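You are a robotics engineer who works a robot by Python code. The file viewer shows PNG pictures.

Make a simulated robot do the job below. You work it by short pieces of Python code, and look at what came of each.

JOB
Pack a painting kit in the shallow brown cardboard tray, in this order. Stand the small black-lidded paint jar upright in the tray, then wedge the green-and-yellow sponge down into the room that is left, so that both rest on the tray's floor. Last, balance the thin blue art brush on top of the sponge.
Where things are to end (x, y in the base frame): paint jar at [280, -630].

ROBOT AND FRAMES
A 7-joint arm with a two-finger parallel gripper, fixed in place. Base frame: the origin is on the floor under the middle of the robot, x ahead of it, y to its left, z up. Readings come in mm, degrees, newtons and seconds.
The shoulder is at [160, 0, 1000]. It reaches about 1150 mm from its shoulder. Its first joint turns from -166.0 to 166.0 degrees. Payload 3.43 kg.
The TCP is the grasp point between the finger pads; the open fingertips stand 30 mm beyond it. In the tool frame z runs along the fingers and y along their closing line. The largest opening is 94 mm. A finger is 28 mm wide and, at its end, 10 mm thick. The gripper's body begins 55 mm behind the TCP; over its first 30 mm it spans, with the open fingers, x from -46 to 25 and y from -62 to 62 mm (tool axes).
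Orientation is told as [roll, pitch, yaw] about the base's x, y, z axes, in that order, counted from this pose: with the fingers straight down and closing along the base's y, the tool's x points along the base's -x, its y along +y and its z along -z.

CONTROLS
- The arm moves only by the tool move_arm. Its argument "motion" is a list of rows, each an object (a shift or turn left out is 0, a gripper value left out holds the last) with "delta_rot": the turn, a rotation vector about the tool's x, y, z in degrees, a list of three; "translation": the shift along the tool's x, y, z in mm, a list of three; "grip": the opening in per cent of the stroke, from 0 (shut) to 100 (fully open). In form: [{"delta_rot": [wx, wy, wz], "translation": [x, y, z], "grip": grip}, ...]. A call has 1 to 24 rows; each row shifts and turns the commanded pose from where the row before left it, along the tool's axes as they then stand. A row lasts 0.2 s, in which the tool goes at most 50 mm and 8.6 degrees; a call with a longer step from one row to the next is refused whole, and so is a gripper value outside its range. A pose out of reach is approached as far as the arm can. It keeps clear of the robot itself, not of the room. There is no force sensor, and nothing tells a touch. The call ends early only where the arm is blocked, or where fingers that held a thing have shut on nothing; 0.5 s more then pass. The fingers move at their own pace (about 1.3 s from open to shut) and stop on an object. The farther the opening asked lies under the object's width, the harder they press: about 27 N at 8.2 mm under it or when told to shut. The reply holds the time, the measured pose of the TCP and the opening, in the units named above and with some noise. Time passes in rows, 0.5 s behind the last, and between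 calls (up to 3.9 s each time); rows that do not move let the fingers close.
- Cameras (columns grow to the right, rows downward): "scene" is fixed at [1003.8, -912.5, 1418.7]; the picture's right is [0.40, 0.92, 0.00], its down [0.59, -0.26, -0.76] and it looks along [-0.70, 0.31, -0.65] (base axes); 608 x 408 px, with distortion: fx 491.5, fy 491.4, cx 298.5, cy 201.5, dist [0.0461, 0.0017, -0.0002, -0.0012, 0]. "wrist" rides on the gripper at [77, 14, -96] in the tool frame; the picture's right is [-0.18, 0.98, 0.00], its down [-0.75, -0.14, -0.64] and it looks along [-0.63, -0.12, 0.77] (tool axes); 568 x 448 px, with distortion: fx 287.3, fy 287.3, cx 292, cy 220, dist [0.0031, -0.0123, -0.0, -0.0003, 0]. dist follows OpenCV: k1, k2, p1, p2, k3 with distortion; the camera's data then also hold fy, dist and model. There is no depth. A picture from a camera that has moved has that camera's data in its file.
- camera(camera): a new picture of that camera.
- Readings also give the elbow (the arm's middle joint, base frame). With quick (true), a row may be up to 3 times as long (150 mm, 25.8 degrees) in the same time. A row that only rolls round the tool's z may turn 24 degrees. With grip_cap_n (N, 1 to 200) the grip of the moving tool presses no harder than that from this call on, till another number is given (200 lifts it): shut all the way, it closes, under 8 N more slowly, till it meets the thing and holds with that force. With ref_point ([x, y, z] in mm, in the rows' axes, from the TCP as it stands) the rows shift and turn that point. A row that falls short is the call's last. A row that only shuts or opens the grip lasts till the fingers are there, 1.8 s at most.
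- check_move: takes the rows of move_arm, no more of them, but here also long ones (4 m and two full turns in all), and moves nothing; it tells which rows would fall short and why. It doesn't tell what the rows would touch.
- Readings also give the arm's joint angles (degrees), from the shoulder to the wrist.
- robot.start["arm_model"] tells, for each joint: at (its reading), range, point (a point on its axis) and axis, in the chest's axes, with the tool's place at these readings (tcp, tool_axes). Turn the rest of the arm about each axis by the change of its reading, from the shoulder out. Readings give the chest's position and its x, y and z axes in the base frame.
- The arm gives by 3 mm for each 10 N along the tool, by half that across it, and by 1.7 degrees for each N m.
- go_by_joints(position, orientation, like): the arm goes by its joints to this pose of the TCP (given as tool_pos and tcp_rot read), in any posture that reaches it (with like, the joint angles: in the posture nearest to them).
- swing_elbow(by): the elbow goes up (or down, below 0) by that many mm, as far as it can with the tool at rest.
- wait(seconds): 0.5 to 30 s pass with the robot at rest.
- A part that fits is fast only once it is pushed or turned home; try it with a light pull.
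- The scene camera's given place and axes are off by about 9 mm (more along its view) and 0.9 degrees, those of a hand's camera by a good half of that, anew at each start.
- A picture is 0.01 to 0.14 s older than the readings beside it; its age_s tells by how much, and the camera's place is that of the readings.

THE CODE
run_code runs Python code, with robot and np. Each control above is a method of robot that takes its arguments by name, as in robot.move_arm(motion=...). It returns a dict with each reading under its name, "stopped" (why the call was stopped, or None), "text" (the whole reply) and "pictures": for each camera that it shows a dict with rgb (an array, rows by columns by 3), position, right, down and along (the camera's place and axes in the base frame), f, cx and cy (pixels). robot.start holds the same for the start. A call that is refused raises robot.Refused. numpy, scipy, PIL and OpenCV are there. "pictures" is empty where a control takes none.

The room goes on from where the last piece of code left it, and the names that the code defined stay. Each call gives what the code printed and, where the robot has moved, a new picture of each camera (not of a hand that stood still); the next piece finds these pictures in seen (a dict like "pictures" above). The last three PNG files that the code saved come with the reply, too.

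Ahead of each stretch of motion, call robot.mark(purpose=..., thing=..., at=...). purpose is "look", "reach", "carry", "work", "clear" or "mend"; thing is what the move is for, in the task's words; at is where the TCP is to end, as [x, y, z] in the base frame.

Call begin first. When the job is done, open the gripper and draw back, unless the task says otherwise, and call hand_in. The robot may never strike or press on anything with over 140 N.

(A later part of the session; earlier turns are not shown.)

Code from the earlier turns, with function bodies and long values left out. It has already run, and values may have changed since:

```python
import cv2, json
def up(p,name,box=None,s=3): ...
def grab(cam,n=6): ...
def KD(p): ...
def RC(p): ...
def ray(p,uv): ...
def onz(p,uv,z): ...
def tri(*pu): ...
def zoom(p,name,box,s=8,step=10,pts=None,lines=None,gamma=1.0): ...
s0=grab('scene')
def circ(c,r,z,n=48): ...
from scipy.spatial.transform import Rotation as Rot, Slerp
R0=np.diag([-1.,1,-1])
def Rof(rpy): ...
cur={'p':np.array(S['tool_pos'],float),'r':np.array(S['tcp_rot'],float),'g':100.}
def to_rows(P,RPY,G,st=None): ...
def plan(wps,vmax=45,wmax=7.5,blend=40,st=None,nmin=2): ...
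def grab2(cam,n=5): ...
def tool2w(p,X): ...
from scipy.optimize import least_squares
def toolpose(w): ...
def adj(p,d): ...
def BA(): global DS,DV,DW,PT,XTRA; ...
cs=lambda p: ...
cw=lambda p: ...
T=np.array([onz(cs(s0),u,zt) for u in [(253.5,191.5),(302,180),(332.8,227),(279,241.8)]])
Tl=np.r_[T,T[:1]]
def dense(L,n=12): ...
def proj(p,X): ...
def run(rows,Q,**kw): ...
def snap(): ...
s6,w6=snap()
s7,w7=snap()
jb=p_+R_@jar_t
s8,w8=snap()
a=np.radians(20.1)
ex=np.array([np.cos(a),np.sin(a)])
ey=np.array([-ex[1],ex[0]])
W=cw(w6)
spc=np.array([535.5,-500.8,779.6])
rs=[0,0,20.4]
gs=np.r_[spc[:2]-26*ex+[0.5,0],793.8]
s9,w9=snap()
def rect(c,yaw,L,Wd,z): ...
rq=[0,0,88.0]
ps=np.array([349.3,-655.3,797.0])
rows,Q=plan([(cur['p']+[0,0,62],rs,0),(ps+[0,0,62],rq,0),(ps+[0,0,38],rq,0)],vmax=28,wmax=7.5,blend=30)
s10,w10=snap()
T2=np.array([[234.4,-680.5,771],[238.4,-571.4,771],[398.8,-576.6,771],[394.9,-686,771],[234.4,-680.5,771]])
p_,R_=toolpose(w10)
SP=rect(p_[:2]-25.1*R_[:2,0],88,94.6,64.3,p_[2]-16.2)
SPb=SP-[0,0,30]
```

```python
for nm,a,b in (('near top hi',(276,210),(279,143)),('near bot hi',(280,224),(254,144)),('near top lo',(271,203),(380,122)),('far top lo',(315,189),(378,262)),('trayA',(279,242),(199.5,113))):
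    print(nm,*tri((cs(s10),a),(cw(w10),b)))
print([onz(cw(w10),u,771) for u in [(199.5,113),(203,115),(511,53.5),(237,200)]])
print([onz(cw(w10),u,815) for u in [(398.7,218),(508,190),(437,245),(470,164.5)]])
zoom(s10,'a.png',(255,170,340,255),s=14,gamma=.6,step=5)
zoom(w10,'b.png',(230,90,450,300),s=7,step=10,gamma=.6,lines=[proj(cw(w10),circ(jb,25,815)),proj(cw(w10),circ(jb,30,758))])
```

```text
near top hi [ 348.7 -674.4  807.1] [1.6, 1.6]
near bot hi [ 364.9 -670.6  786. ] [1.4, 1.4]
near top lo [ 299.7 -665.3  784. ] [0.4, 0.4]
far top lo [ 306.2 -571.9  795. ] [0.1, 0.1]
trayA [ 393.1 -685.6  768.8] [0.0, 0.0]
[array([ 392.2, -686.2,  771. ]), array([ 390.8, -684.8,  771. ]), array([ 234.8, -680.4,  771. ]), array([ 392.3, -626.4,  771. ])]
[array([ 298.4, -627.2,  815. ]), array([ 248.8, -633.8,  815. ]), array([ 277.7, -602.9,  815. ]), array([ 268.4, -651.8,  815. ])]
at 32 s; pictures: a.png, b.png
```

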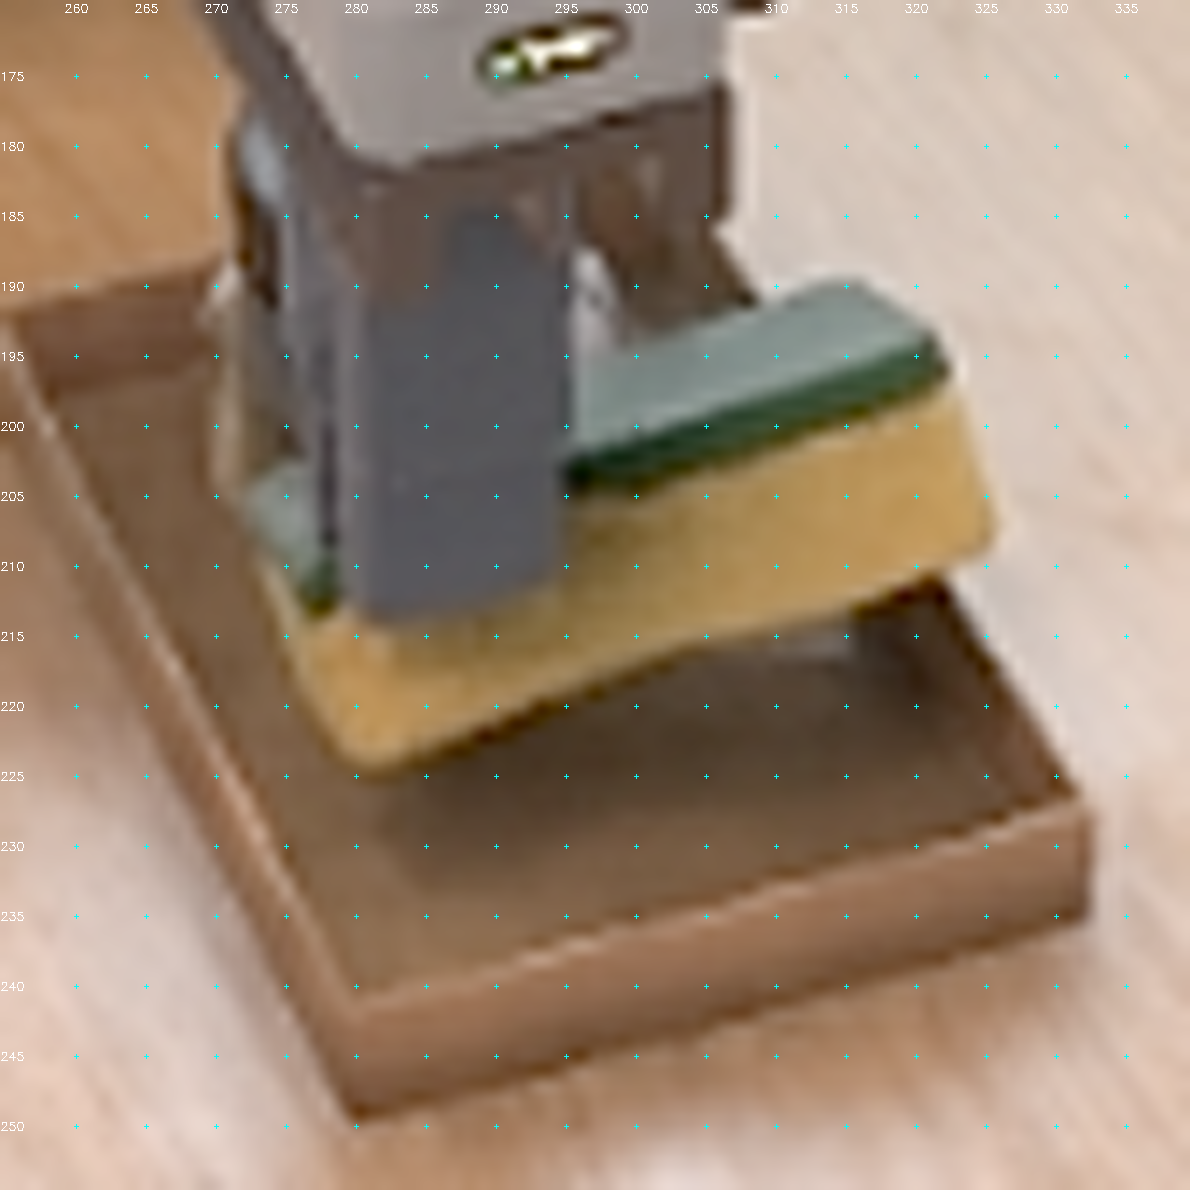

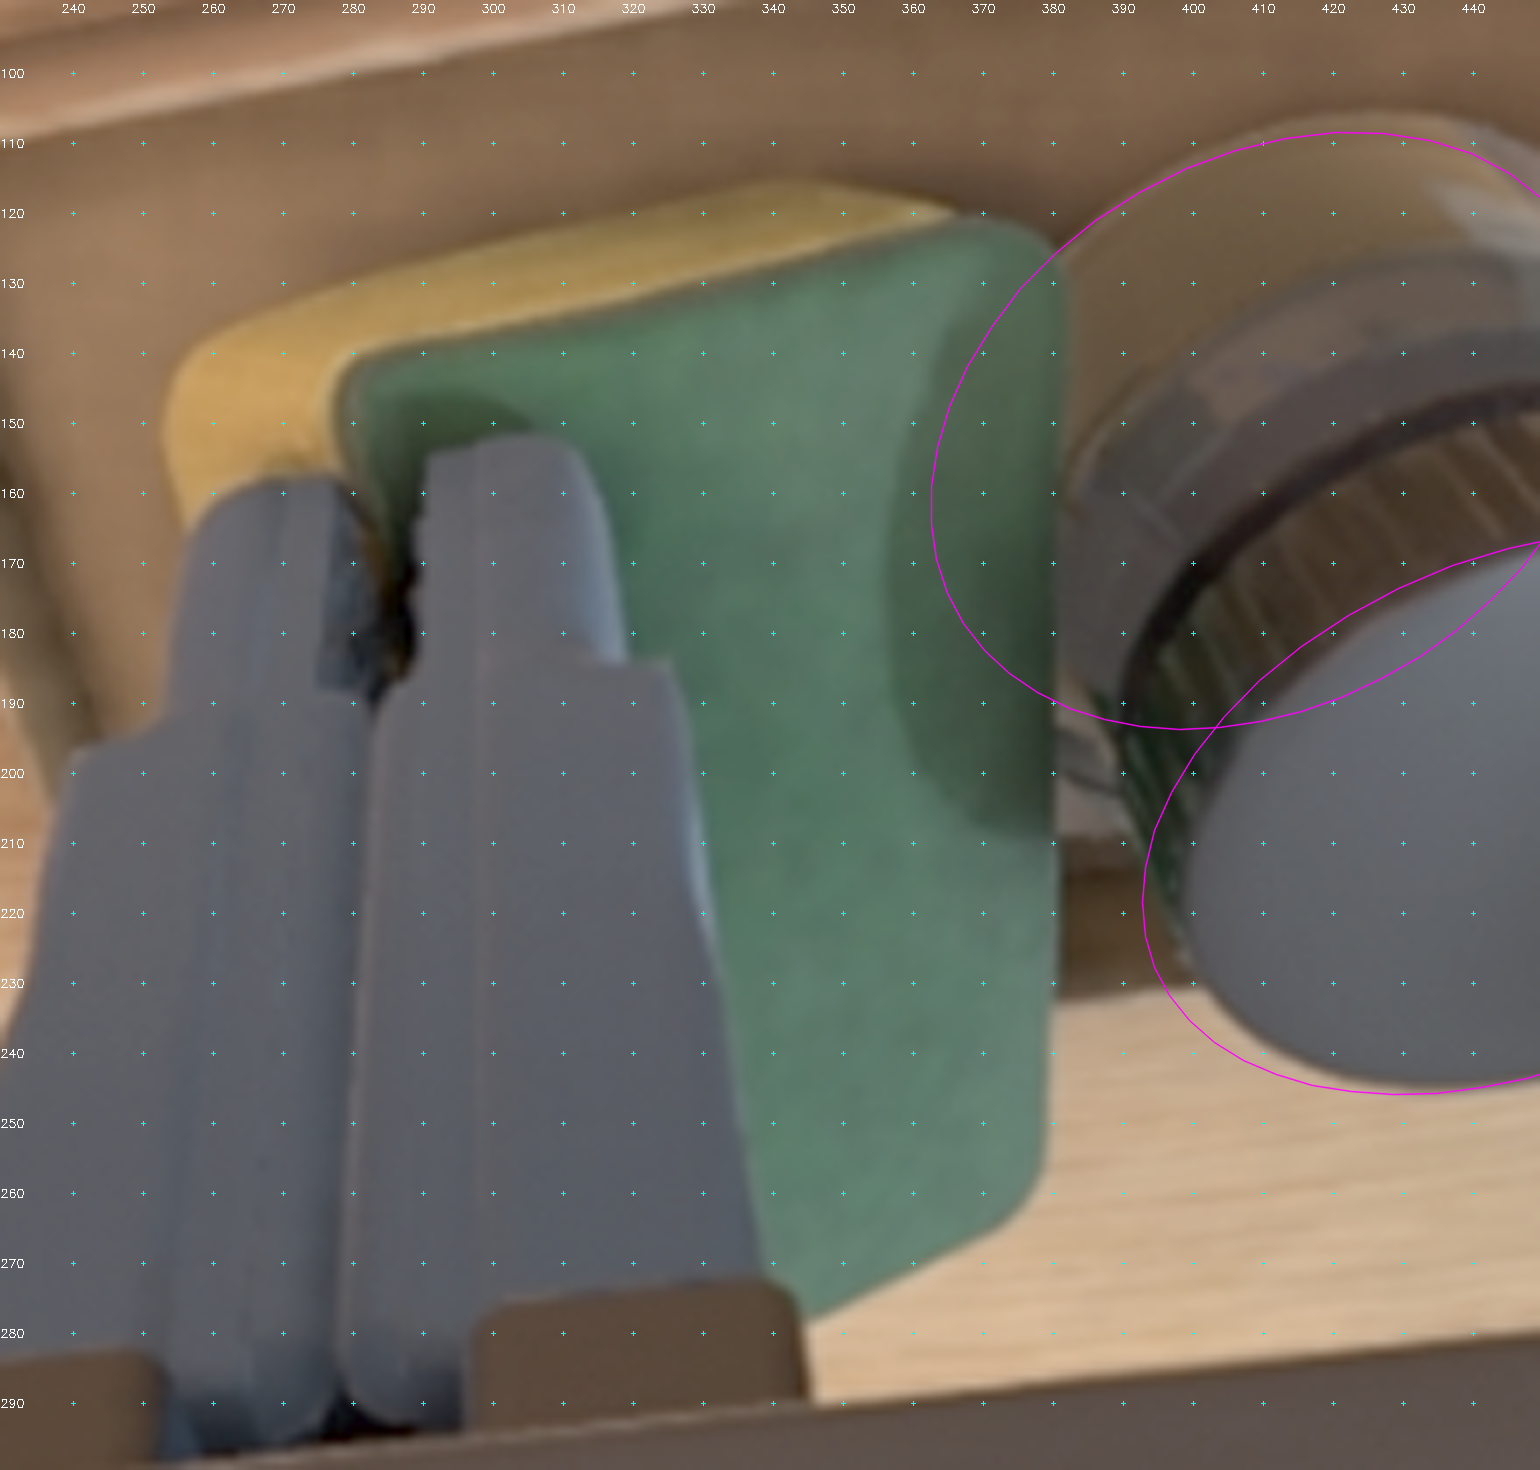

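```python
rq2=[23,0,88]
def attip(t,r): return np.array(t,float)-30*Rof(r)[:,2]
robot.mark(purpose='mend',thing='sponge',at=attip([370,-660,779],rq2).round().tolist())
rows,Q=plan([(attip([370,-659.5,806],rq2),rq2,0)],vmax=10,wmax=5.5)
print(robot.check_move(motion=rows)['text'])
r=run(rows,Q)
s11,w11=snap()
zoom(s11,'a.png',(255,165,345,255),s=13,gamma=.6,step=5)
zoom(w11,'b.png',(150,60,450,320),s=5,step=10,gamma=.7,lines=[proj(cw(w11),dense(T2))])
```

```text
every row is in reach
7 rows; stopped None
time: 33.6
tool_pos: [382.0, -659.8, 835.1]
tcp_rot: [22.8, 0.1, 87.7]
finger_gap: 4.7
joint angles: [91.4, 53.7, 40.8, 89.8, -54.7, 72.2, -117.6]
elbow: [180.0, -421.2, 1270.7]
joints allow a turn about the tool's z of: [360.0, -60.0]
cmd [ 381.7 -659.9  833.6] [23.  0. 88.] now [ 381.6 -658.1  834.9] [22.8  0.1 87.8]
at 34 s; pictures: scene, wrist, a.png, b.png
```

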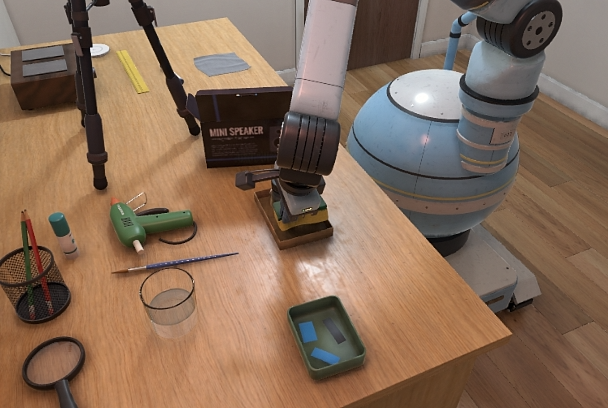

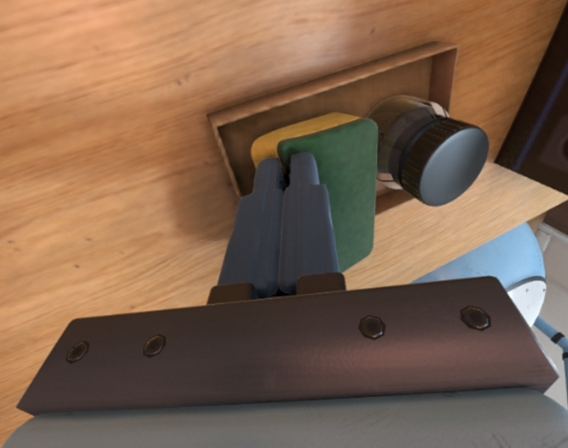

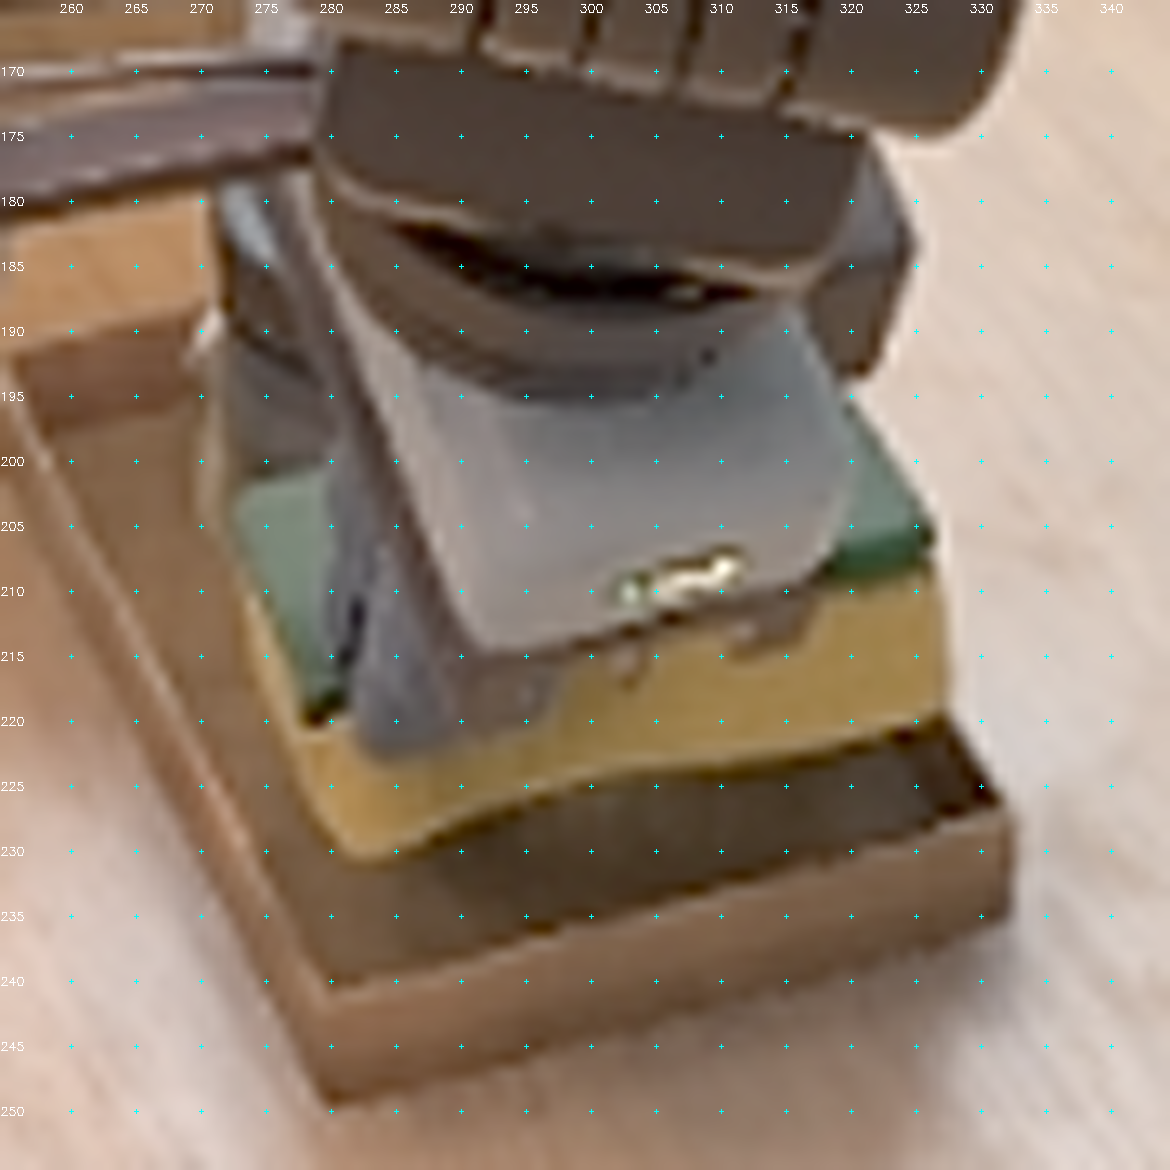

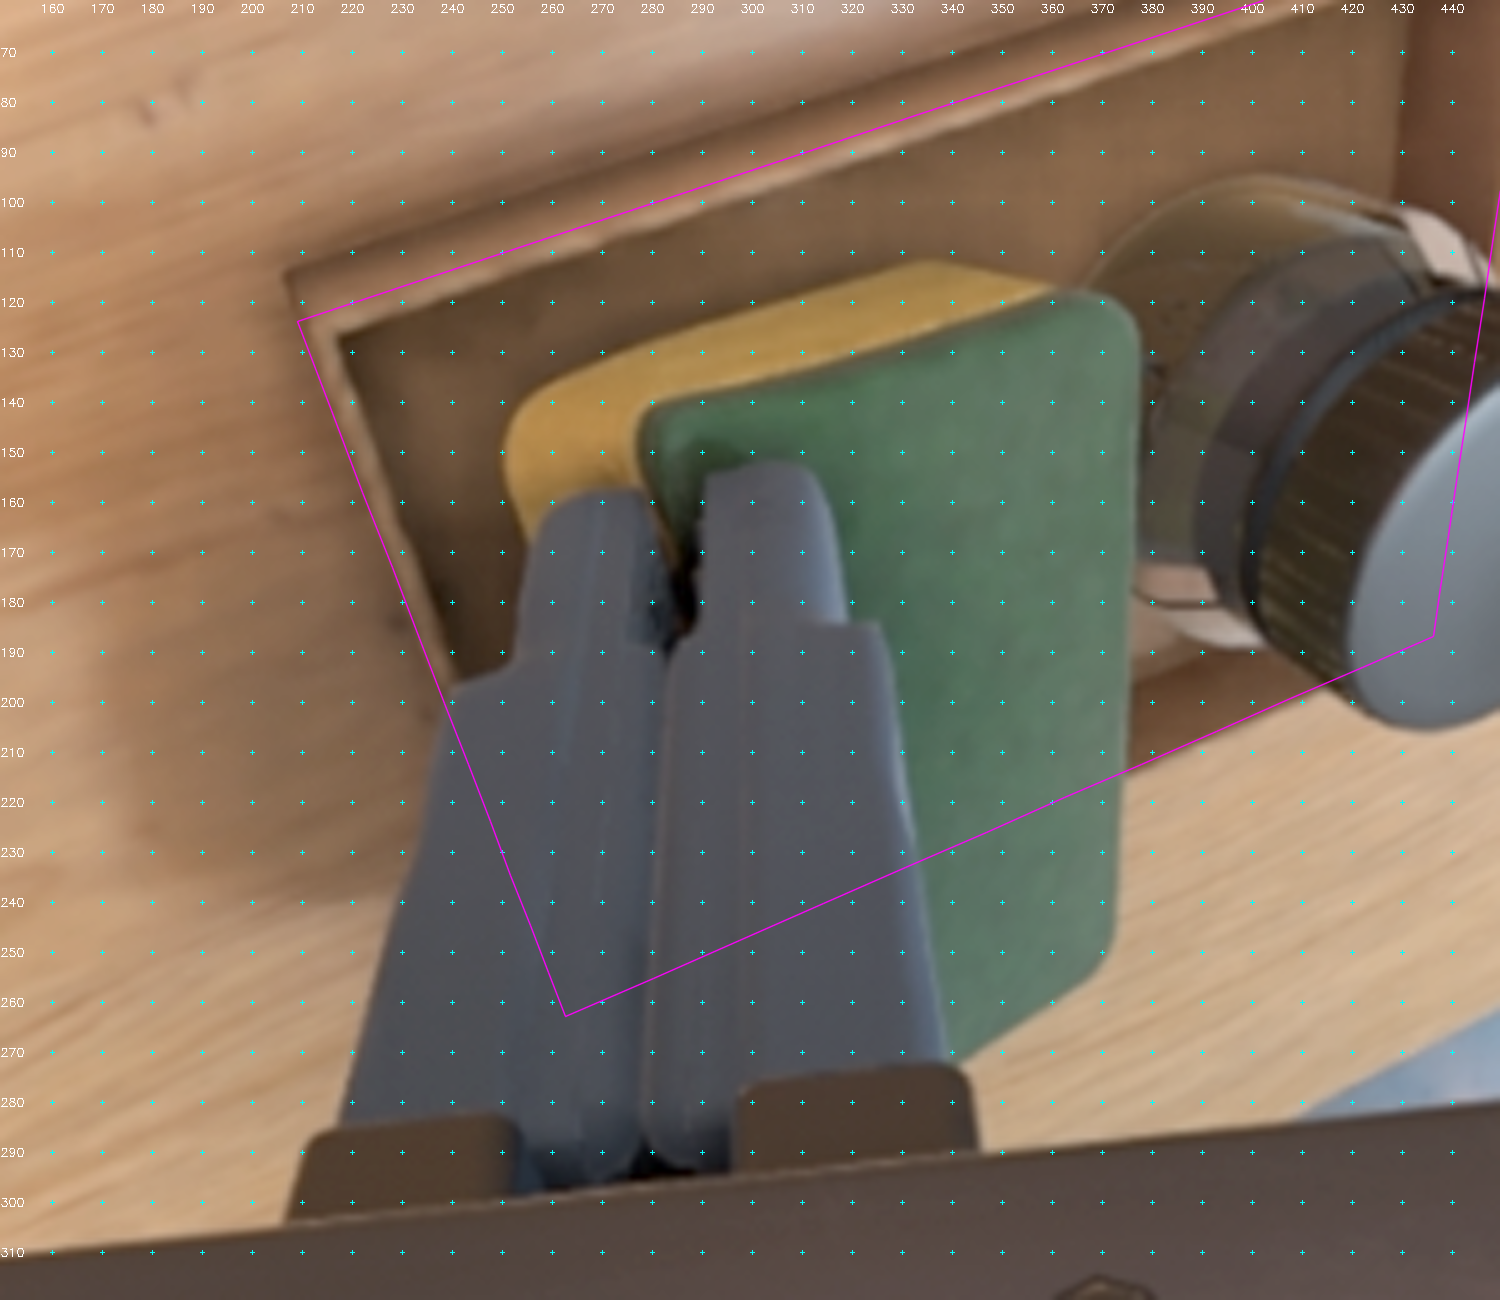

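```python
def rrect(L,Wd,rad,z,n=6):
    o=[]
    for (i,j),a0 in (((1,1),0),((-1,1),90),((-1,-1),180),((1,-1),270)):
        for a in np.radians(np.linspace(a0,a0+90,n)): o.append([i*(L/2-rad)+rad*np.cos(a),j*(Wd/2-rad)+rad*np.sin(a),z])
    return np.array(o+o[:1])
top,bot=rrect(94.6,64.3,8,15),rrect(94.6,64.3,8,-15)
def place(x,P): return x[:3]+P@Rot.from_euler('xyz',x[3:6],degrees=True).as_matrix().T
def fitbox(views,x0):
    def res(x):
        r=[]
        for p,us,sg in views:
            h=cv2.convexHull(proj(p,place(x,np.r_[top,bot])).astype(np.float32))
            r+=[cv2.pointPolygonTest(h,(float(u[0]),float(u[1])),True)/sg for u in us]
        return np.array(r)
    s=least_squares(res,np.array(x0,float),diff_step=1e-4,jac='3-point');print(s.x,np.round(s.fun,1));return s.x
W=cw(w11);W['position']=W['position']+[1.0,-1.7,-0.5]
x=fitbox([(cs(s11),[(272.3,205),(273,202.5),(279,200.8),(273,213),(275.5,222),(320,196),(326.3,205),(327.3,216),(326,220),(312,223.2)],.5),
 (W,[(290,124.5),(320,114.7),(336,111.7),(355,116),(370,118.7),(377.7,132),(376.5,180),(373.5,230),(371,251),(360,260.5),(343,271)],1.5)],[350,-630,795,-5,2,88])
print('bottom',place(x,rect([0,0],0,94.6,64.3,-15))[:4]);print('top',place(x,rect([0,0],0,94.6,64.3,15))[:4])
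zoom(s11,'a.png',(255,165,345,255),s=13,gamma=.6,step=5,lines=[proj(cs(s11),place(x,k)) for k in (top,bot)])
zoom(w11,'b.png',(150,60,450,320),s=5,step=10,gamma=.7,lines=[proj(W,dense(T2))]+[proj(W,place(x,k)) for k in (top,bot)])
```

```text
[ 353.9 -627.3  794.2  -13.4   -4.    82.8] [ 1.1  0.6  0.6 -0.4 -1.   0.5 -0.6  0.  -0.4  0.6 -0.3 -0.1 -0.3  0.1
  0.  -0.4 -0.6  0.3 -0.4 -0.5 -0.1]
bottom [[ 382.5 -678.   783.7]
 [ 320.6 -669.1  768.9]
 [ 332.5 -575.5  775.5]
 [ 394.4 -584.4  790.3]]
top [[ 375.4 -679.2  812.8]
 [ 313.4 -670.2  798. ]
 [ 325.3 -576.6  804.7]
 [ 387.3 -585.6  819.5]]
at 34 s; pictures: a.png, b.png
```

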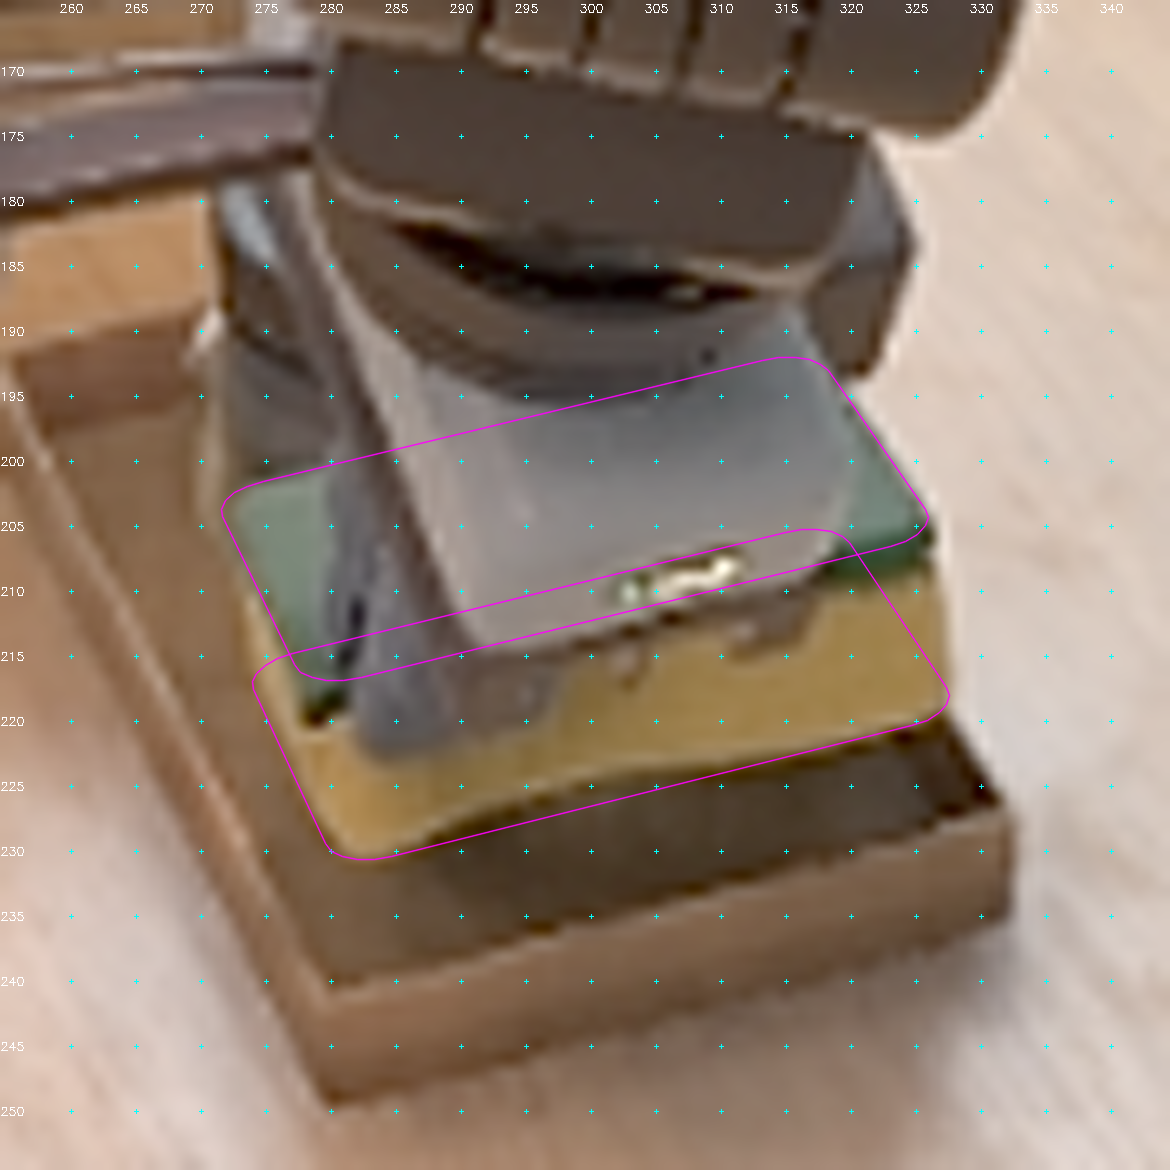

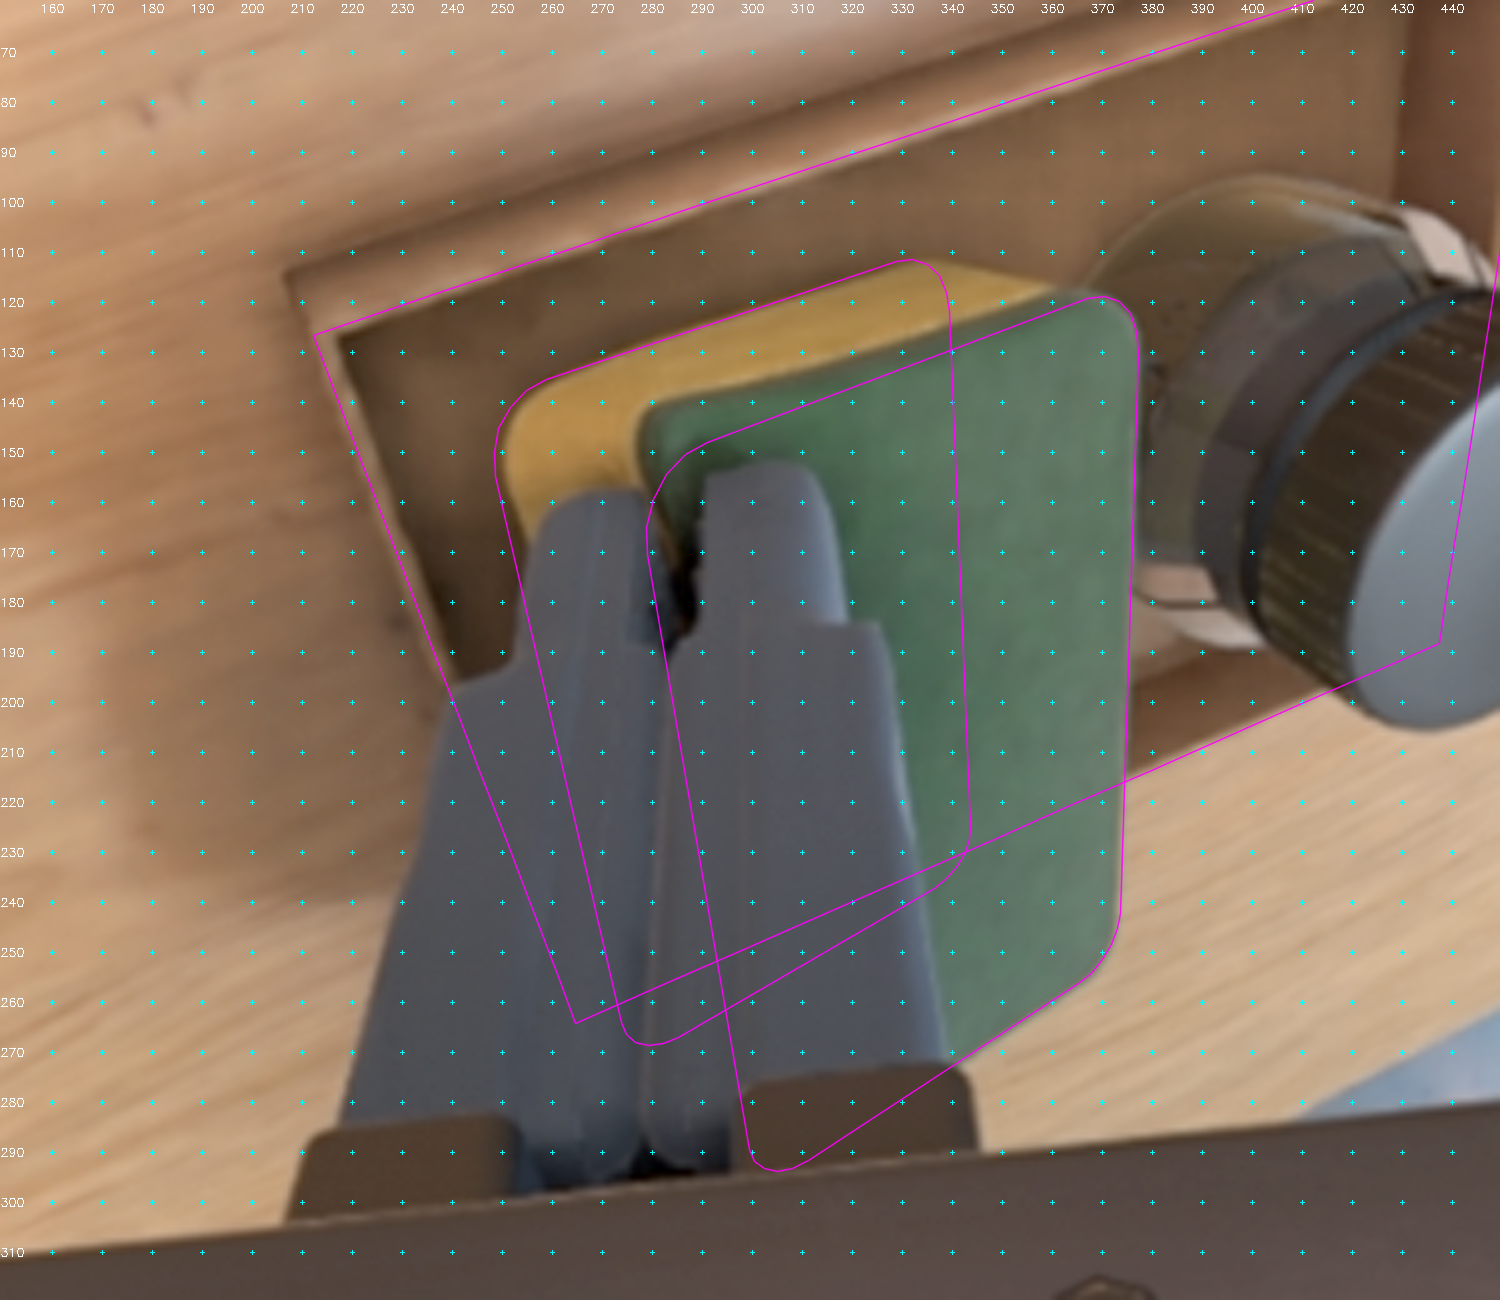

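```python
E=lambda e:Rot.from_euler('xyz',e,degrees=True).as_matrix()
Rt=Rof(cur['r']); tip=cur['p']+30*Rt[:,2]
tip_s=E(x[3:6]).T@(tip-x[:3])
tip_f=np.array([345.5,-630.3,766.8])+E([0,0,88])@tip_s
Rn=E([-8,-1,87.7])@E(x[3:6]).T@Rt
rq3=Rot.from_matrix(Rn@R0).as_euler('xyz',degrees=True)
print(tip_s,tip_f,rq3)
xs=np.r_[tip_f+[0,0,26]-E([-8,-1,87.7])@tip_s,-8,-1,87.7];print(place(xs,rect([0,0],0,94.6,64.3,-15))[:4],place(xs,rect([0,0],0,94.6,64.3,15))[:4])
robot.mark(purpose='carry',thing='sponge',at=attip(tip_f,rq3).round().tolist())
rows,Q=plan([(attip(tip_f+[0,0,26],rq3),rq3,0),(attip(tip_f,rq3),rq3,0)],vmax=8,wmax=3.5,blend=4)
print(robot.check_move(motion=rows)['text'])
r=run(rows,Q)
s12,w12=snap()
xf=np.array([345.5,-630.3,767.5,0,0,88])
zoom(s12,'a.png',(255,165,345,255),s=13,gamma=.6,step=5,lines=[proj(cs(s12),place(xf,top)),proj(cs(s12),dense(Tl))])
zoom(w12,'b.png',(150,60,480,320),s=5,step=10,gamma=.7,lines=[proj(cw(w12),dense(T2))]+[proj(cw(w12),place(xf,k)) for k in (top,bot)])
```

```text
[-29.  -22.7   8.9] [ 367.2 -660.1  775.7] [28.6  2.5 93.3]
[[ 379.1 -678.5  779. ]
 [ 315.5 -675.8  770.1]
 [ 319.3 -581.3  771.7]
 [ 382.9 -584.   780.7]] [[ 374.9 -678.8  808.7]
 [ 311.3 -676.1  799.8]
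 [ 315.1 -581.6  801.4]
 [ 378.7 -584.3  810.4]]
every row is in reach
9 rows; stopped None
time: 35.7
tool_pos: [381.8, -657.3, 803.5]
tcp_rot: [28.4, 2.4, 93.0]
finger_gap: 4.6
joint angles: [88.2, 55.4, 37.8, 91.4, -61.4, 71.8, -115.9]
elbow: [200.4, -428.2, 1254.7]
joints allow a turn about the tool's z of: [360.0, -60.0]
cmd [ 381.4 -658.1  802. ] [28.6  2.5 93.3] now [ 380.7 -656.9  803. ] [28.3  2.4 93.1]
at 36 s; pictures: scene, wrist, a.png, b.png
```

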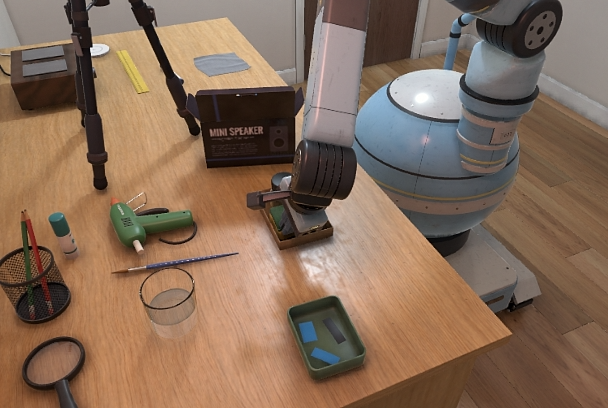

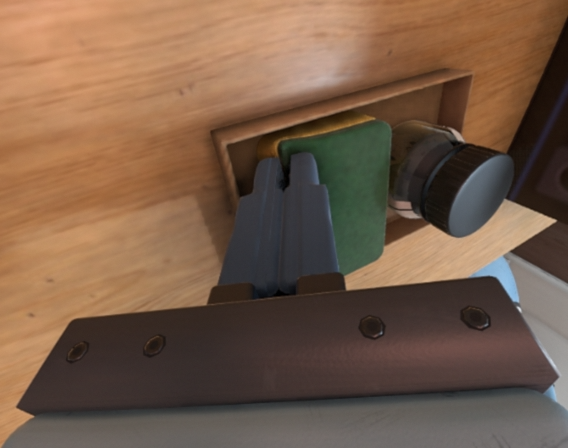

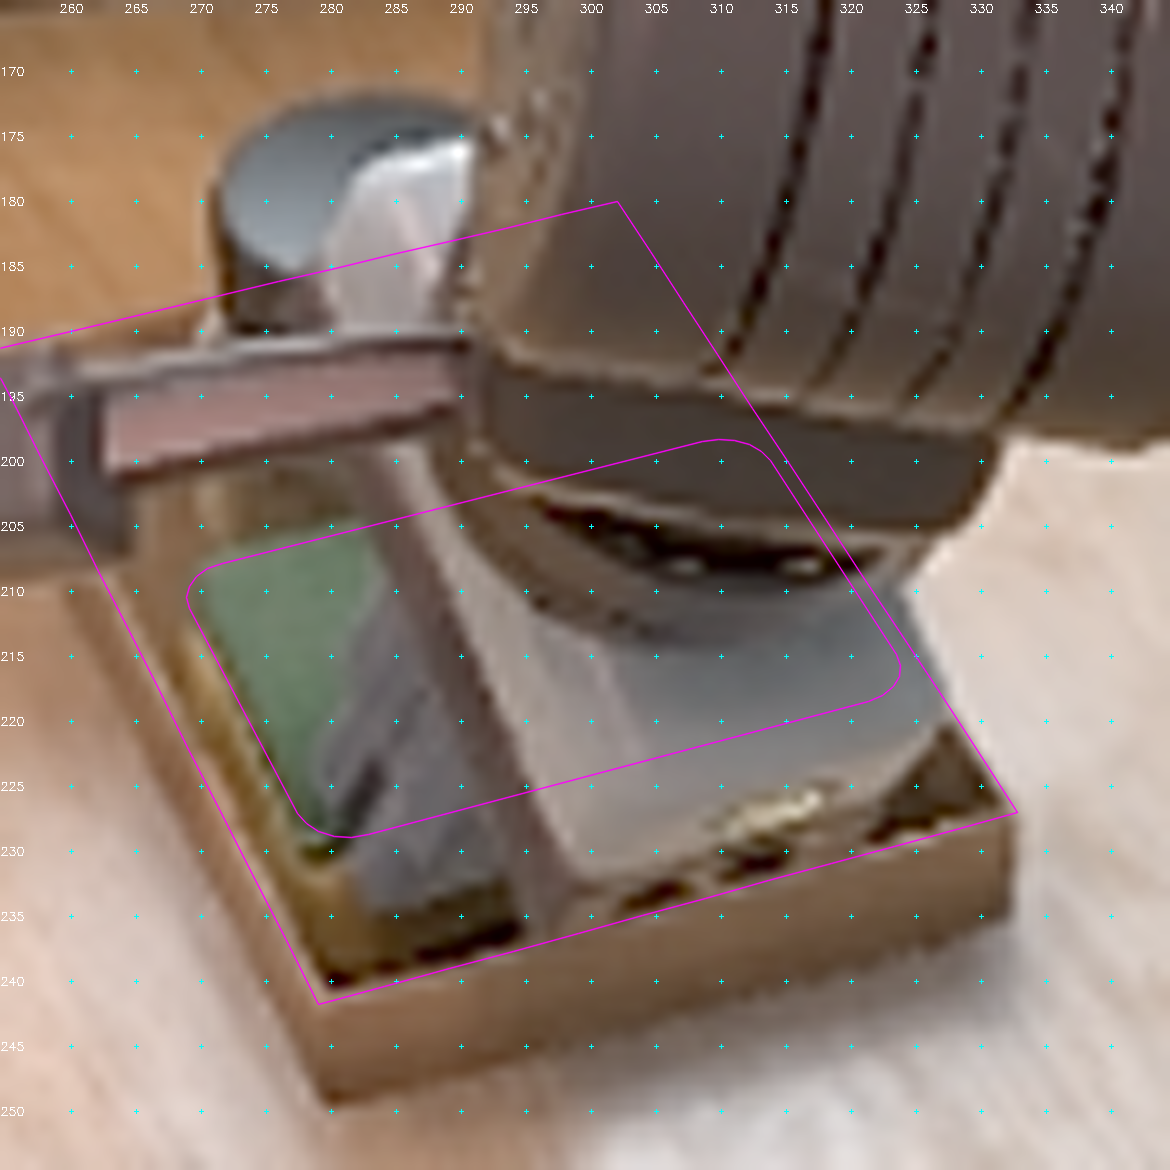

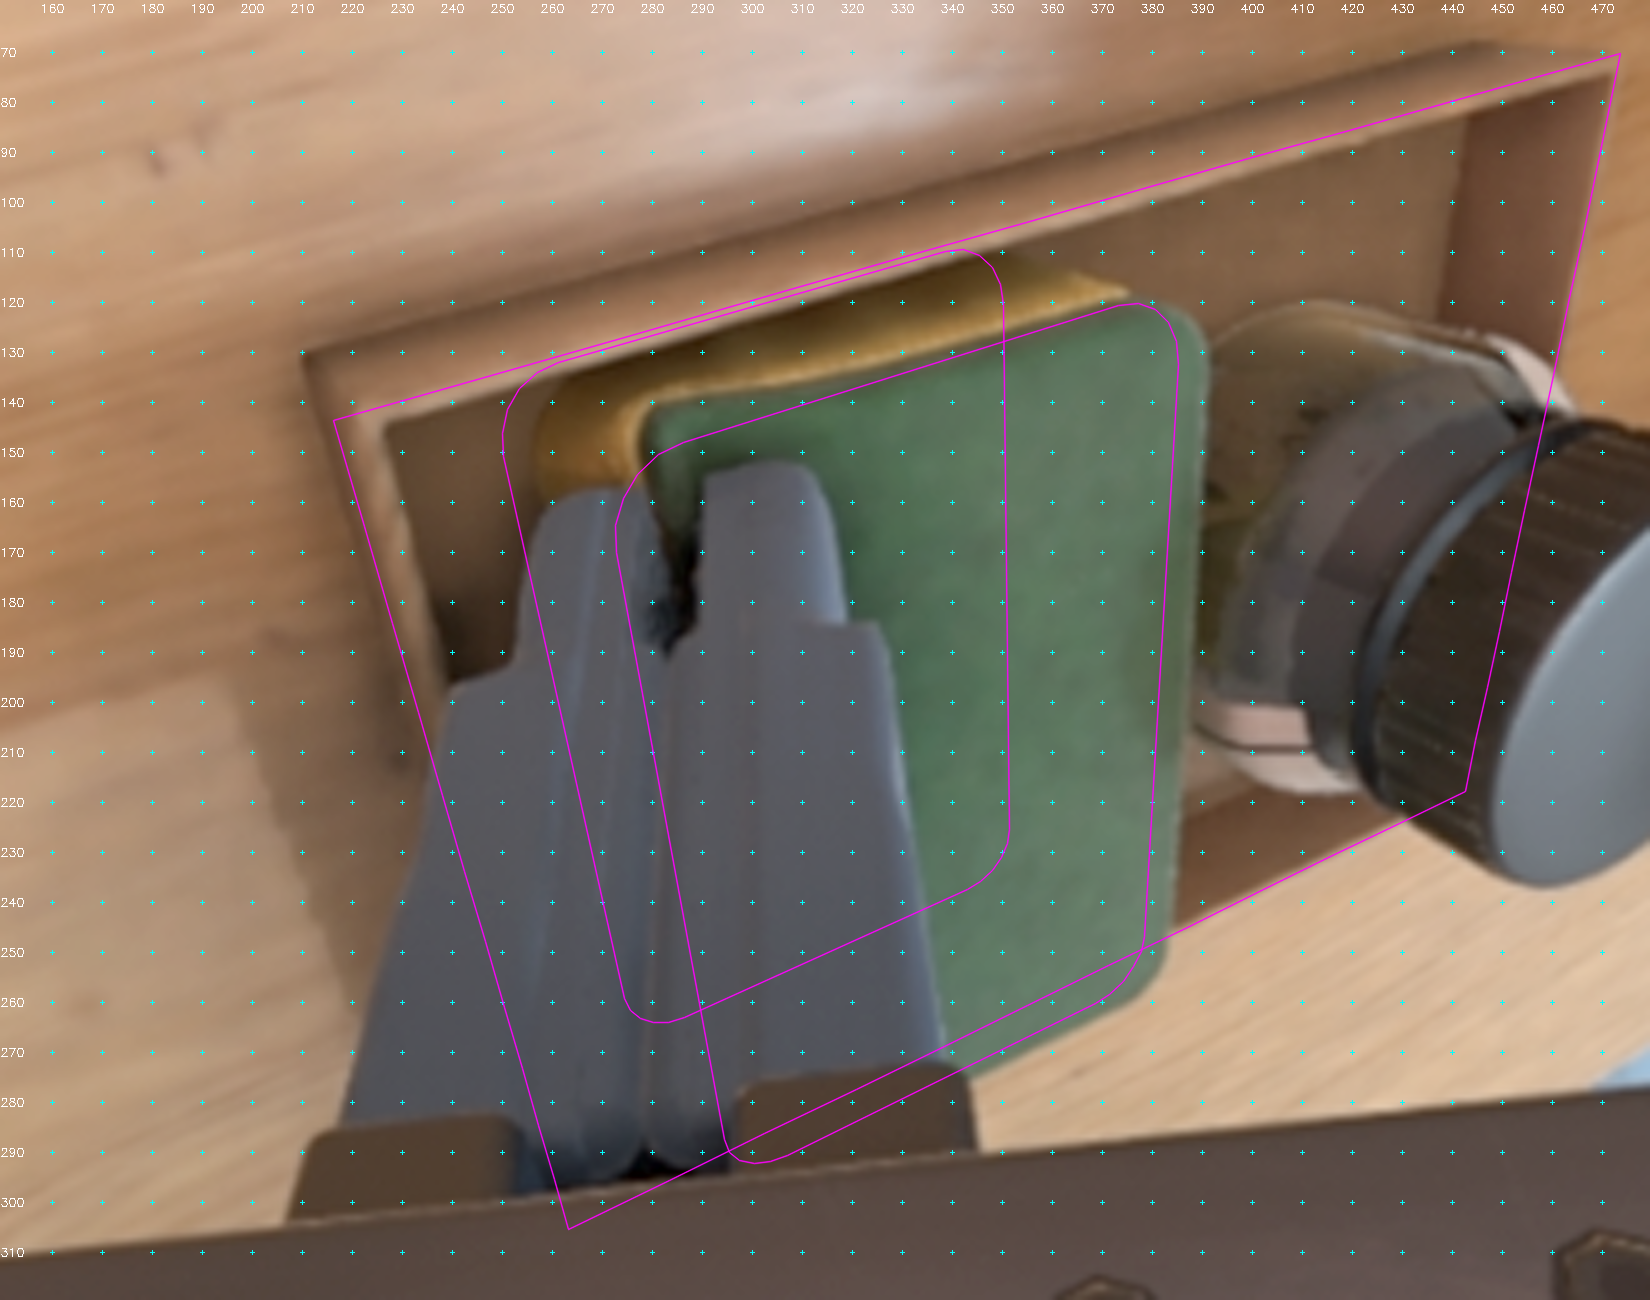

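```python
bend,e=tri((cs(s0),(238.5,252.6)),(cw(w6),(101,215.5)),(cw(w7),(81,248.5)));print(bend,e)
btip=onz(cs(s0),(111,272.5),756); bend=onz(cs(s0),(238.5,252.6),752)
bd=(bend-btip)/np.linalg.norm(bend-btip); byaw=np.degrees(np.arctan2(bd[1],bd[0])); bg=btip+107*bd
print(btip,bend,byaw,bg)
robot.mark(purpose='clear',thing='sponge',at=(cur['p']-40*Rof(rq3)[:,2]).round().tolist())
st=dict(cur,g=21.)
rows,Q=plan([(cur['p']-40*Rof(rq3)[:,2],rq3,28)],vmax=22,st=st)
r=run([{'grip':21}]+rows,Q)
rb=[0,0,byaw]
robot.mark(purpose='reach',thing='art brush',at=[round(bg[0]),round(bg[1]),781])
rows,Q=plan([([bg[0],bg[1],858],rb,34),([bg[0],bg[1],822],rb,34)],vmax=36,blend=50)
print(robot.check_move(motion=rows)['text'])
r=run(rows,Q)
s13,w13=snap()
zoom(s13,'a.png',(245,165,345,255),s=12,gamma=.6,step=5,lines=[proj(cs(s13),place(xf,top)),proj(cs(s13),dense(Tl))])
zoom(w13,'b.png',(150,0,450,320),s=4,step=20,gamma=.8,lines=[proj(cw(w13),dense([btip+50*bd,bend]))],pts=proj(cw(w13),bg))
zoom(s13,'c.png',(100,190,250,345),s=8,gamma=.7)
```

```text
[ 370.5 -759.2  749.7] [0.7, 0.7, 1.2]
[ 333.2 -980.6  756. ] [ 373.1 -759.2  752. ] 79.77849778613651 [ 352.2 -875.3  754.1]
6 rows; stopped None
time: 37.8
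tool_pos: [401.4, -654.8, 838.9]
tcp_rot: [28.6, 2.3, 93.3]
finger_gap: 25.4
joint angles: [87.0, 53.2, 38.6, 90.2, -59.1, 74.3, -117.3]
elbow: [206.7, -416.7, 1269.2]
joints allow a turn about the tool's z of: [360.0, -60.0]
every row is in reach
10 rows; stopped None
time: 41.2
tool_pos: [352.1, -874.9, 821.4]
tcp_rot: [-0.3, -0.1, 79.7]
finger_gap: 31.6
joint angles: [93.9, 72.6, 47.3, 47.3, -46.5, 74.0, -139.5]
elbow: [156.0, -485.2, 1122.1]
joints allow a turn about the tool's z of: [340.0, -30.0]
cmd [ 352.2 -875.3  822. ] [ 0.   0.  79.8] now [ 351.3 -874.   822.3] [-0.3 -0.  79.7]
at 41 s; pictures: scene, wrist, a.png, b.png, c.png
```

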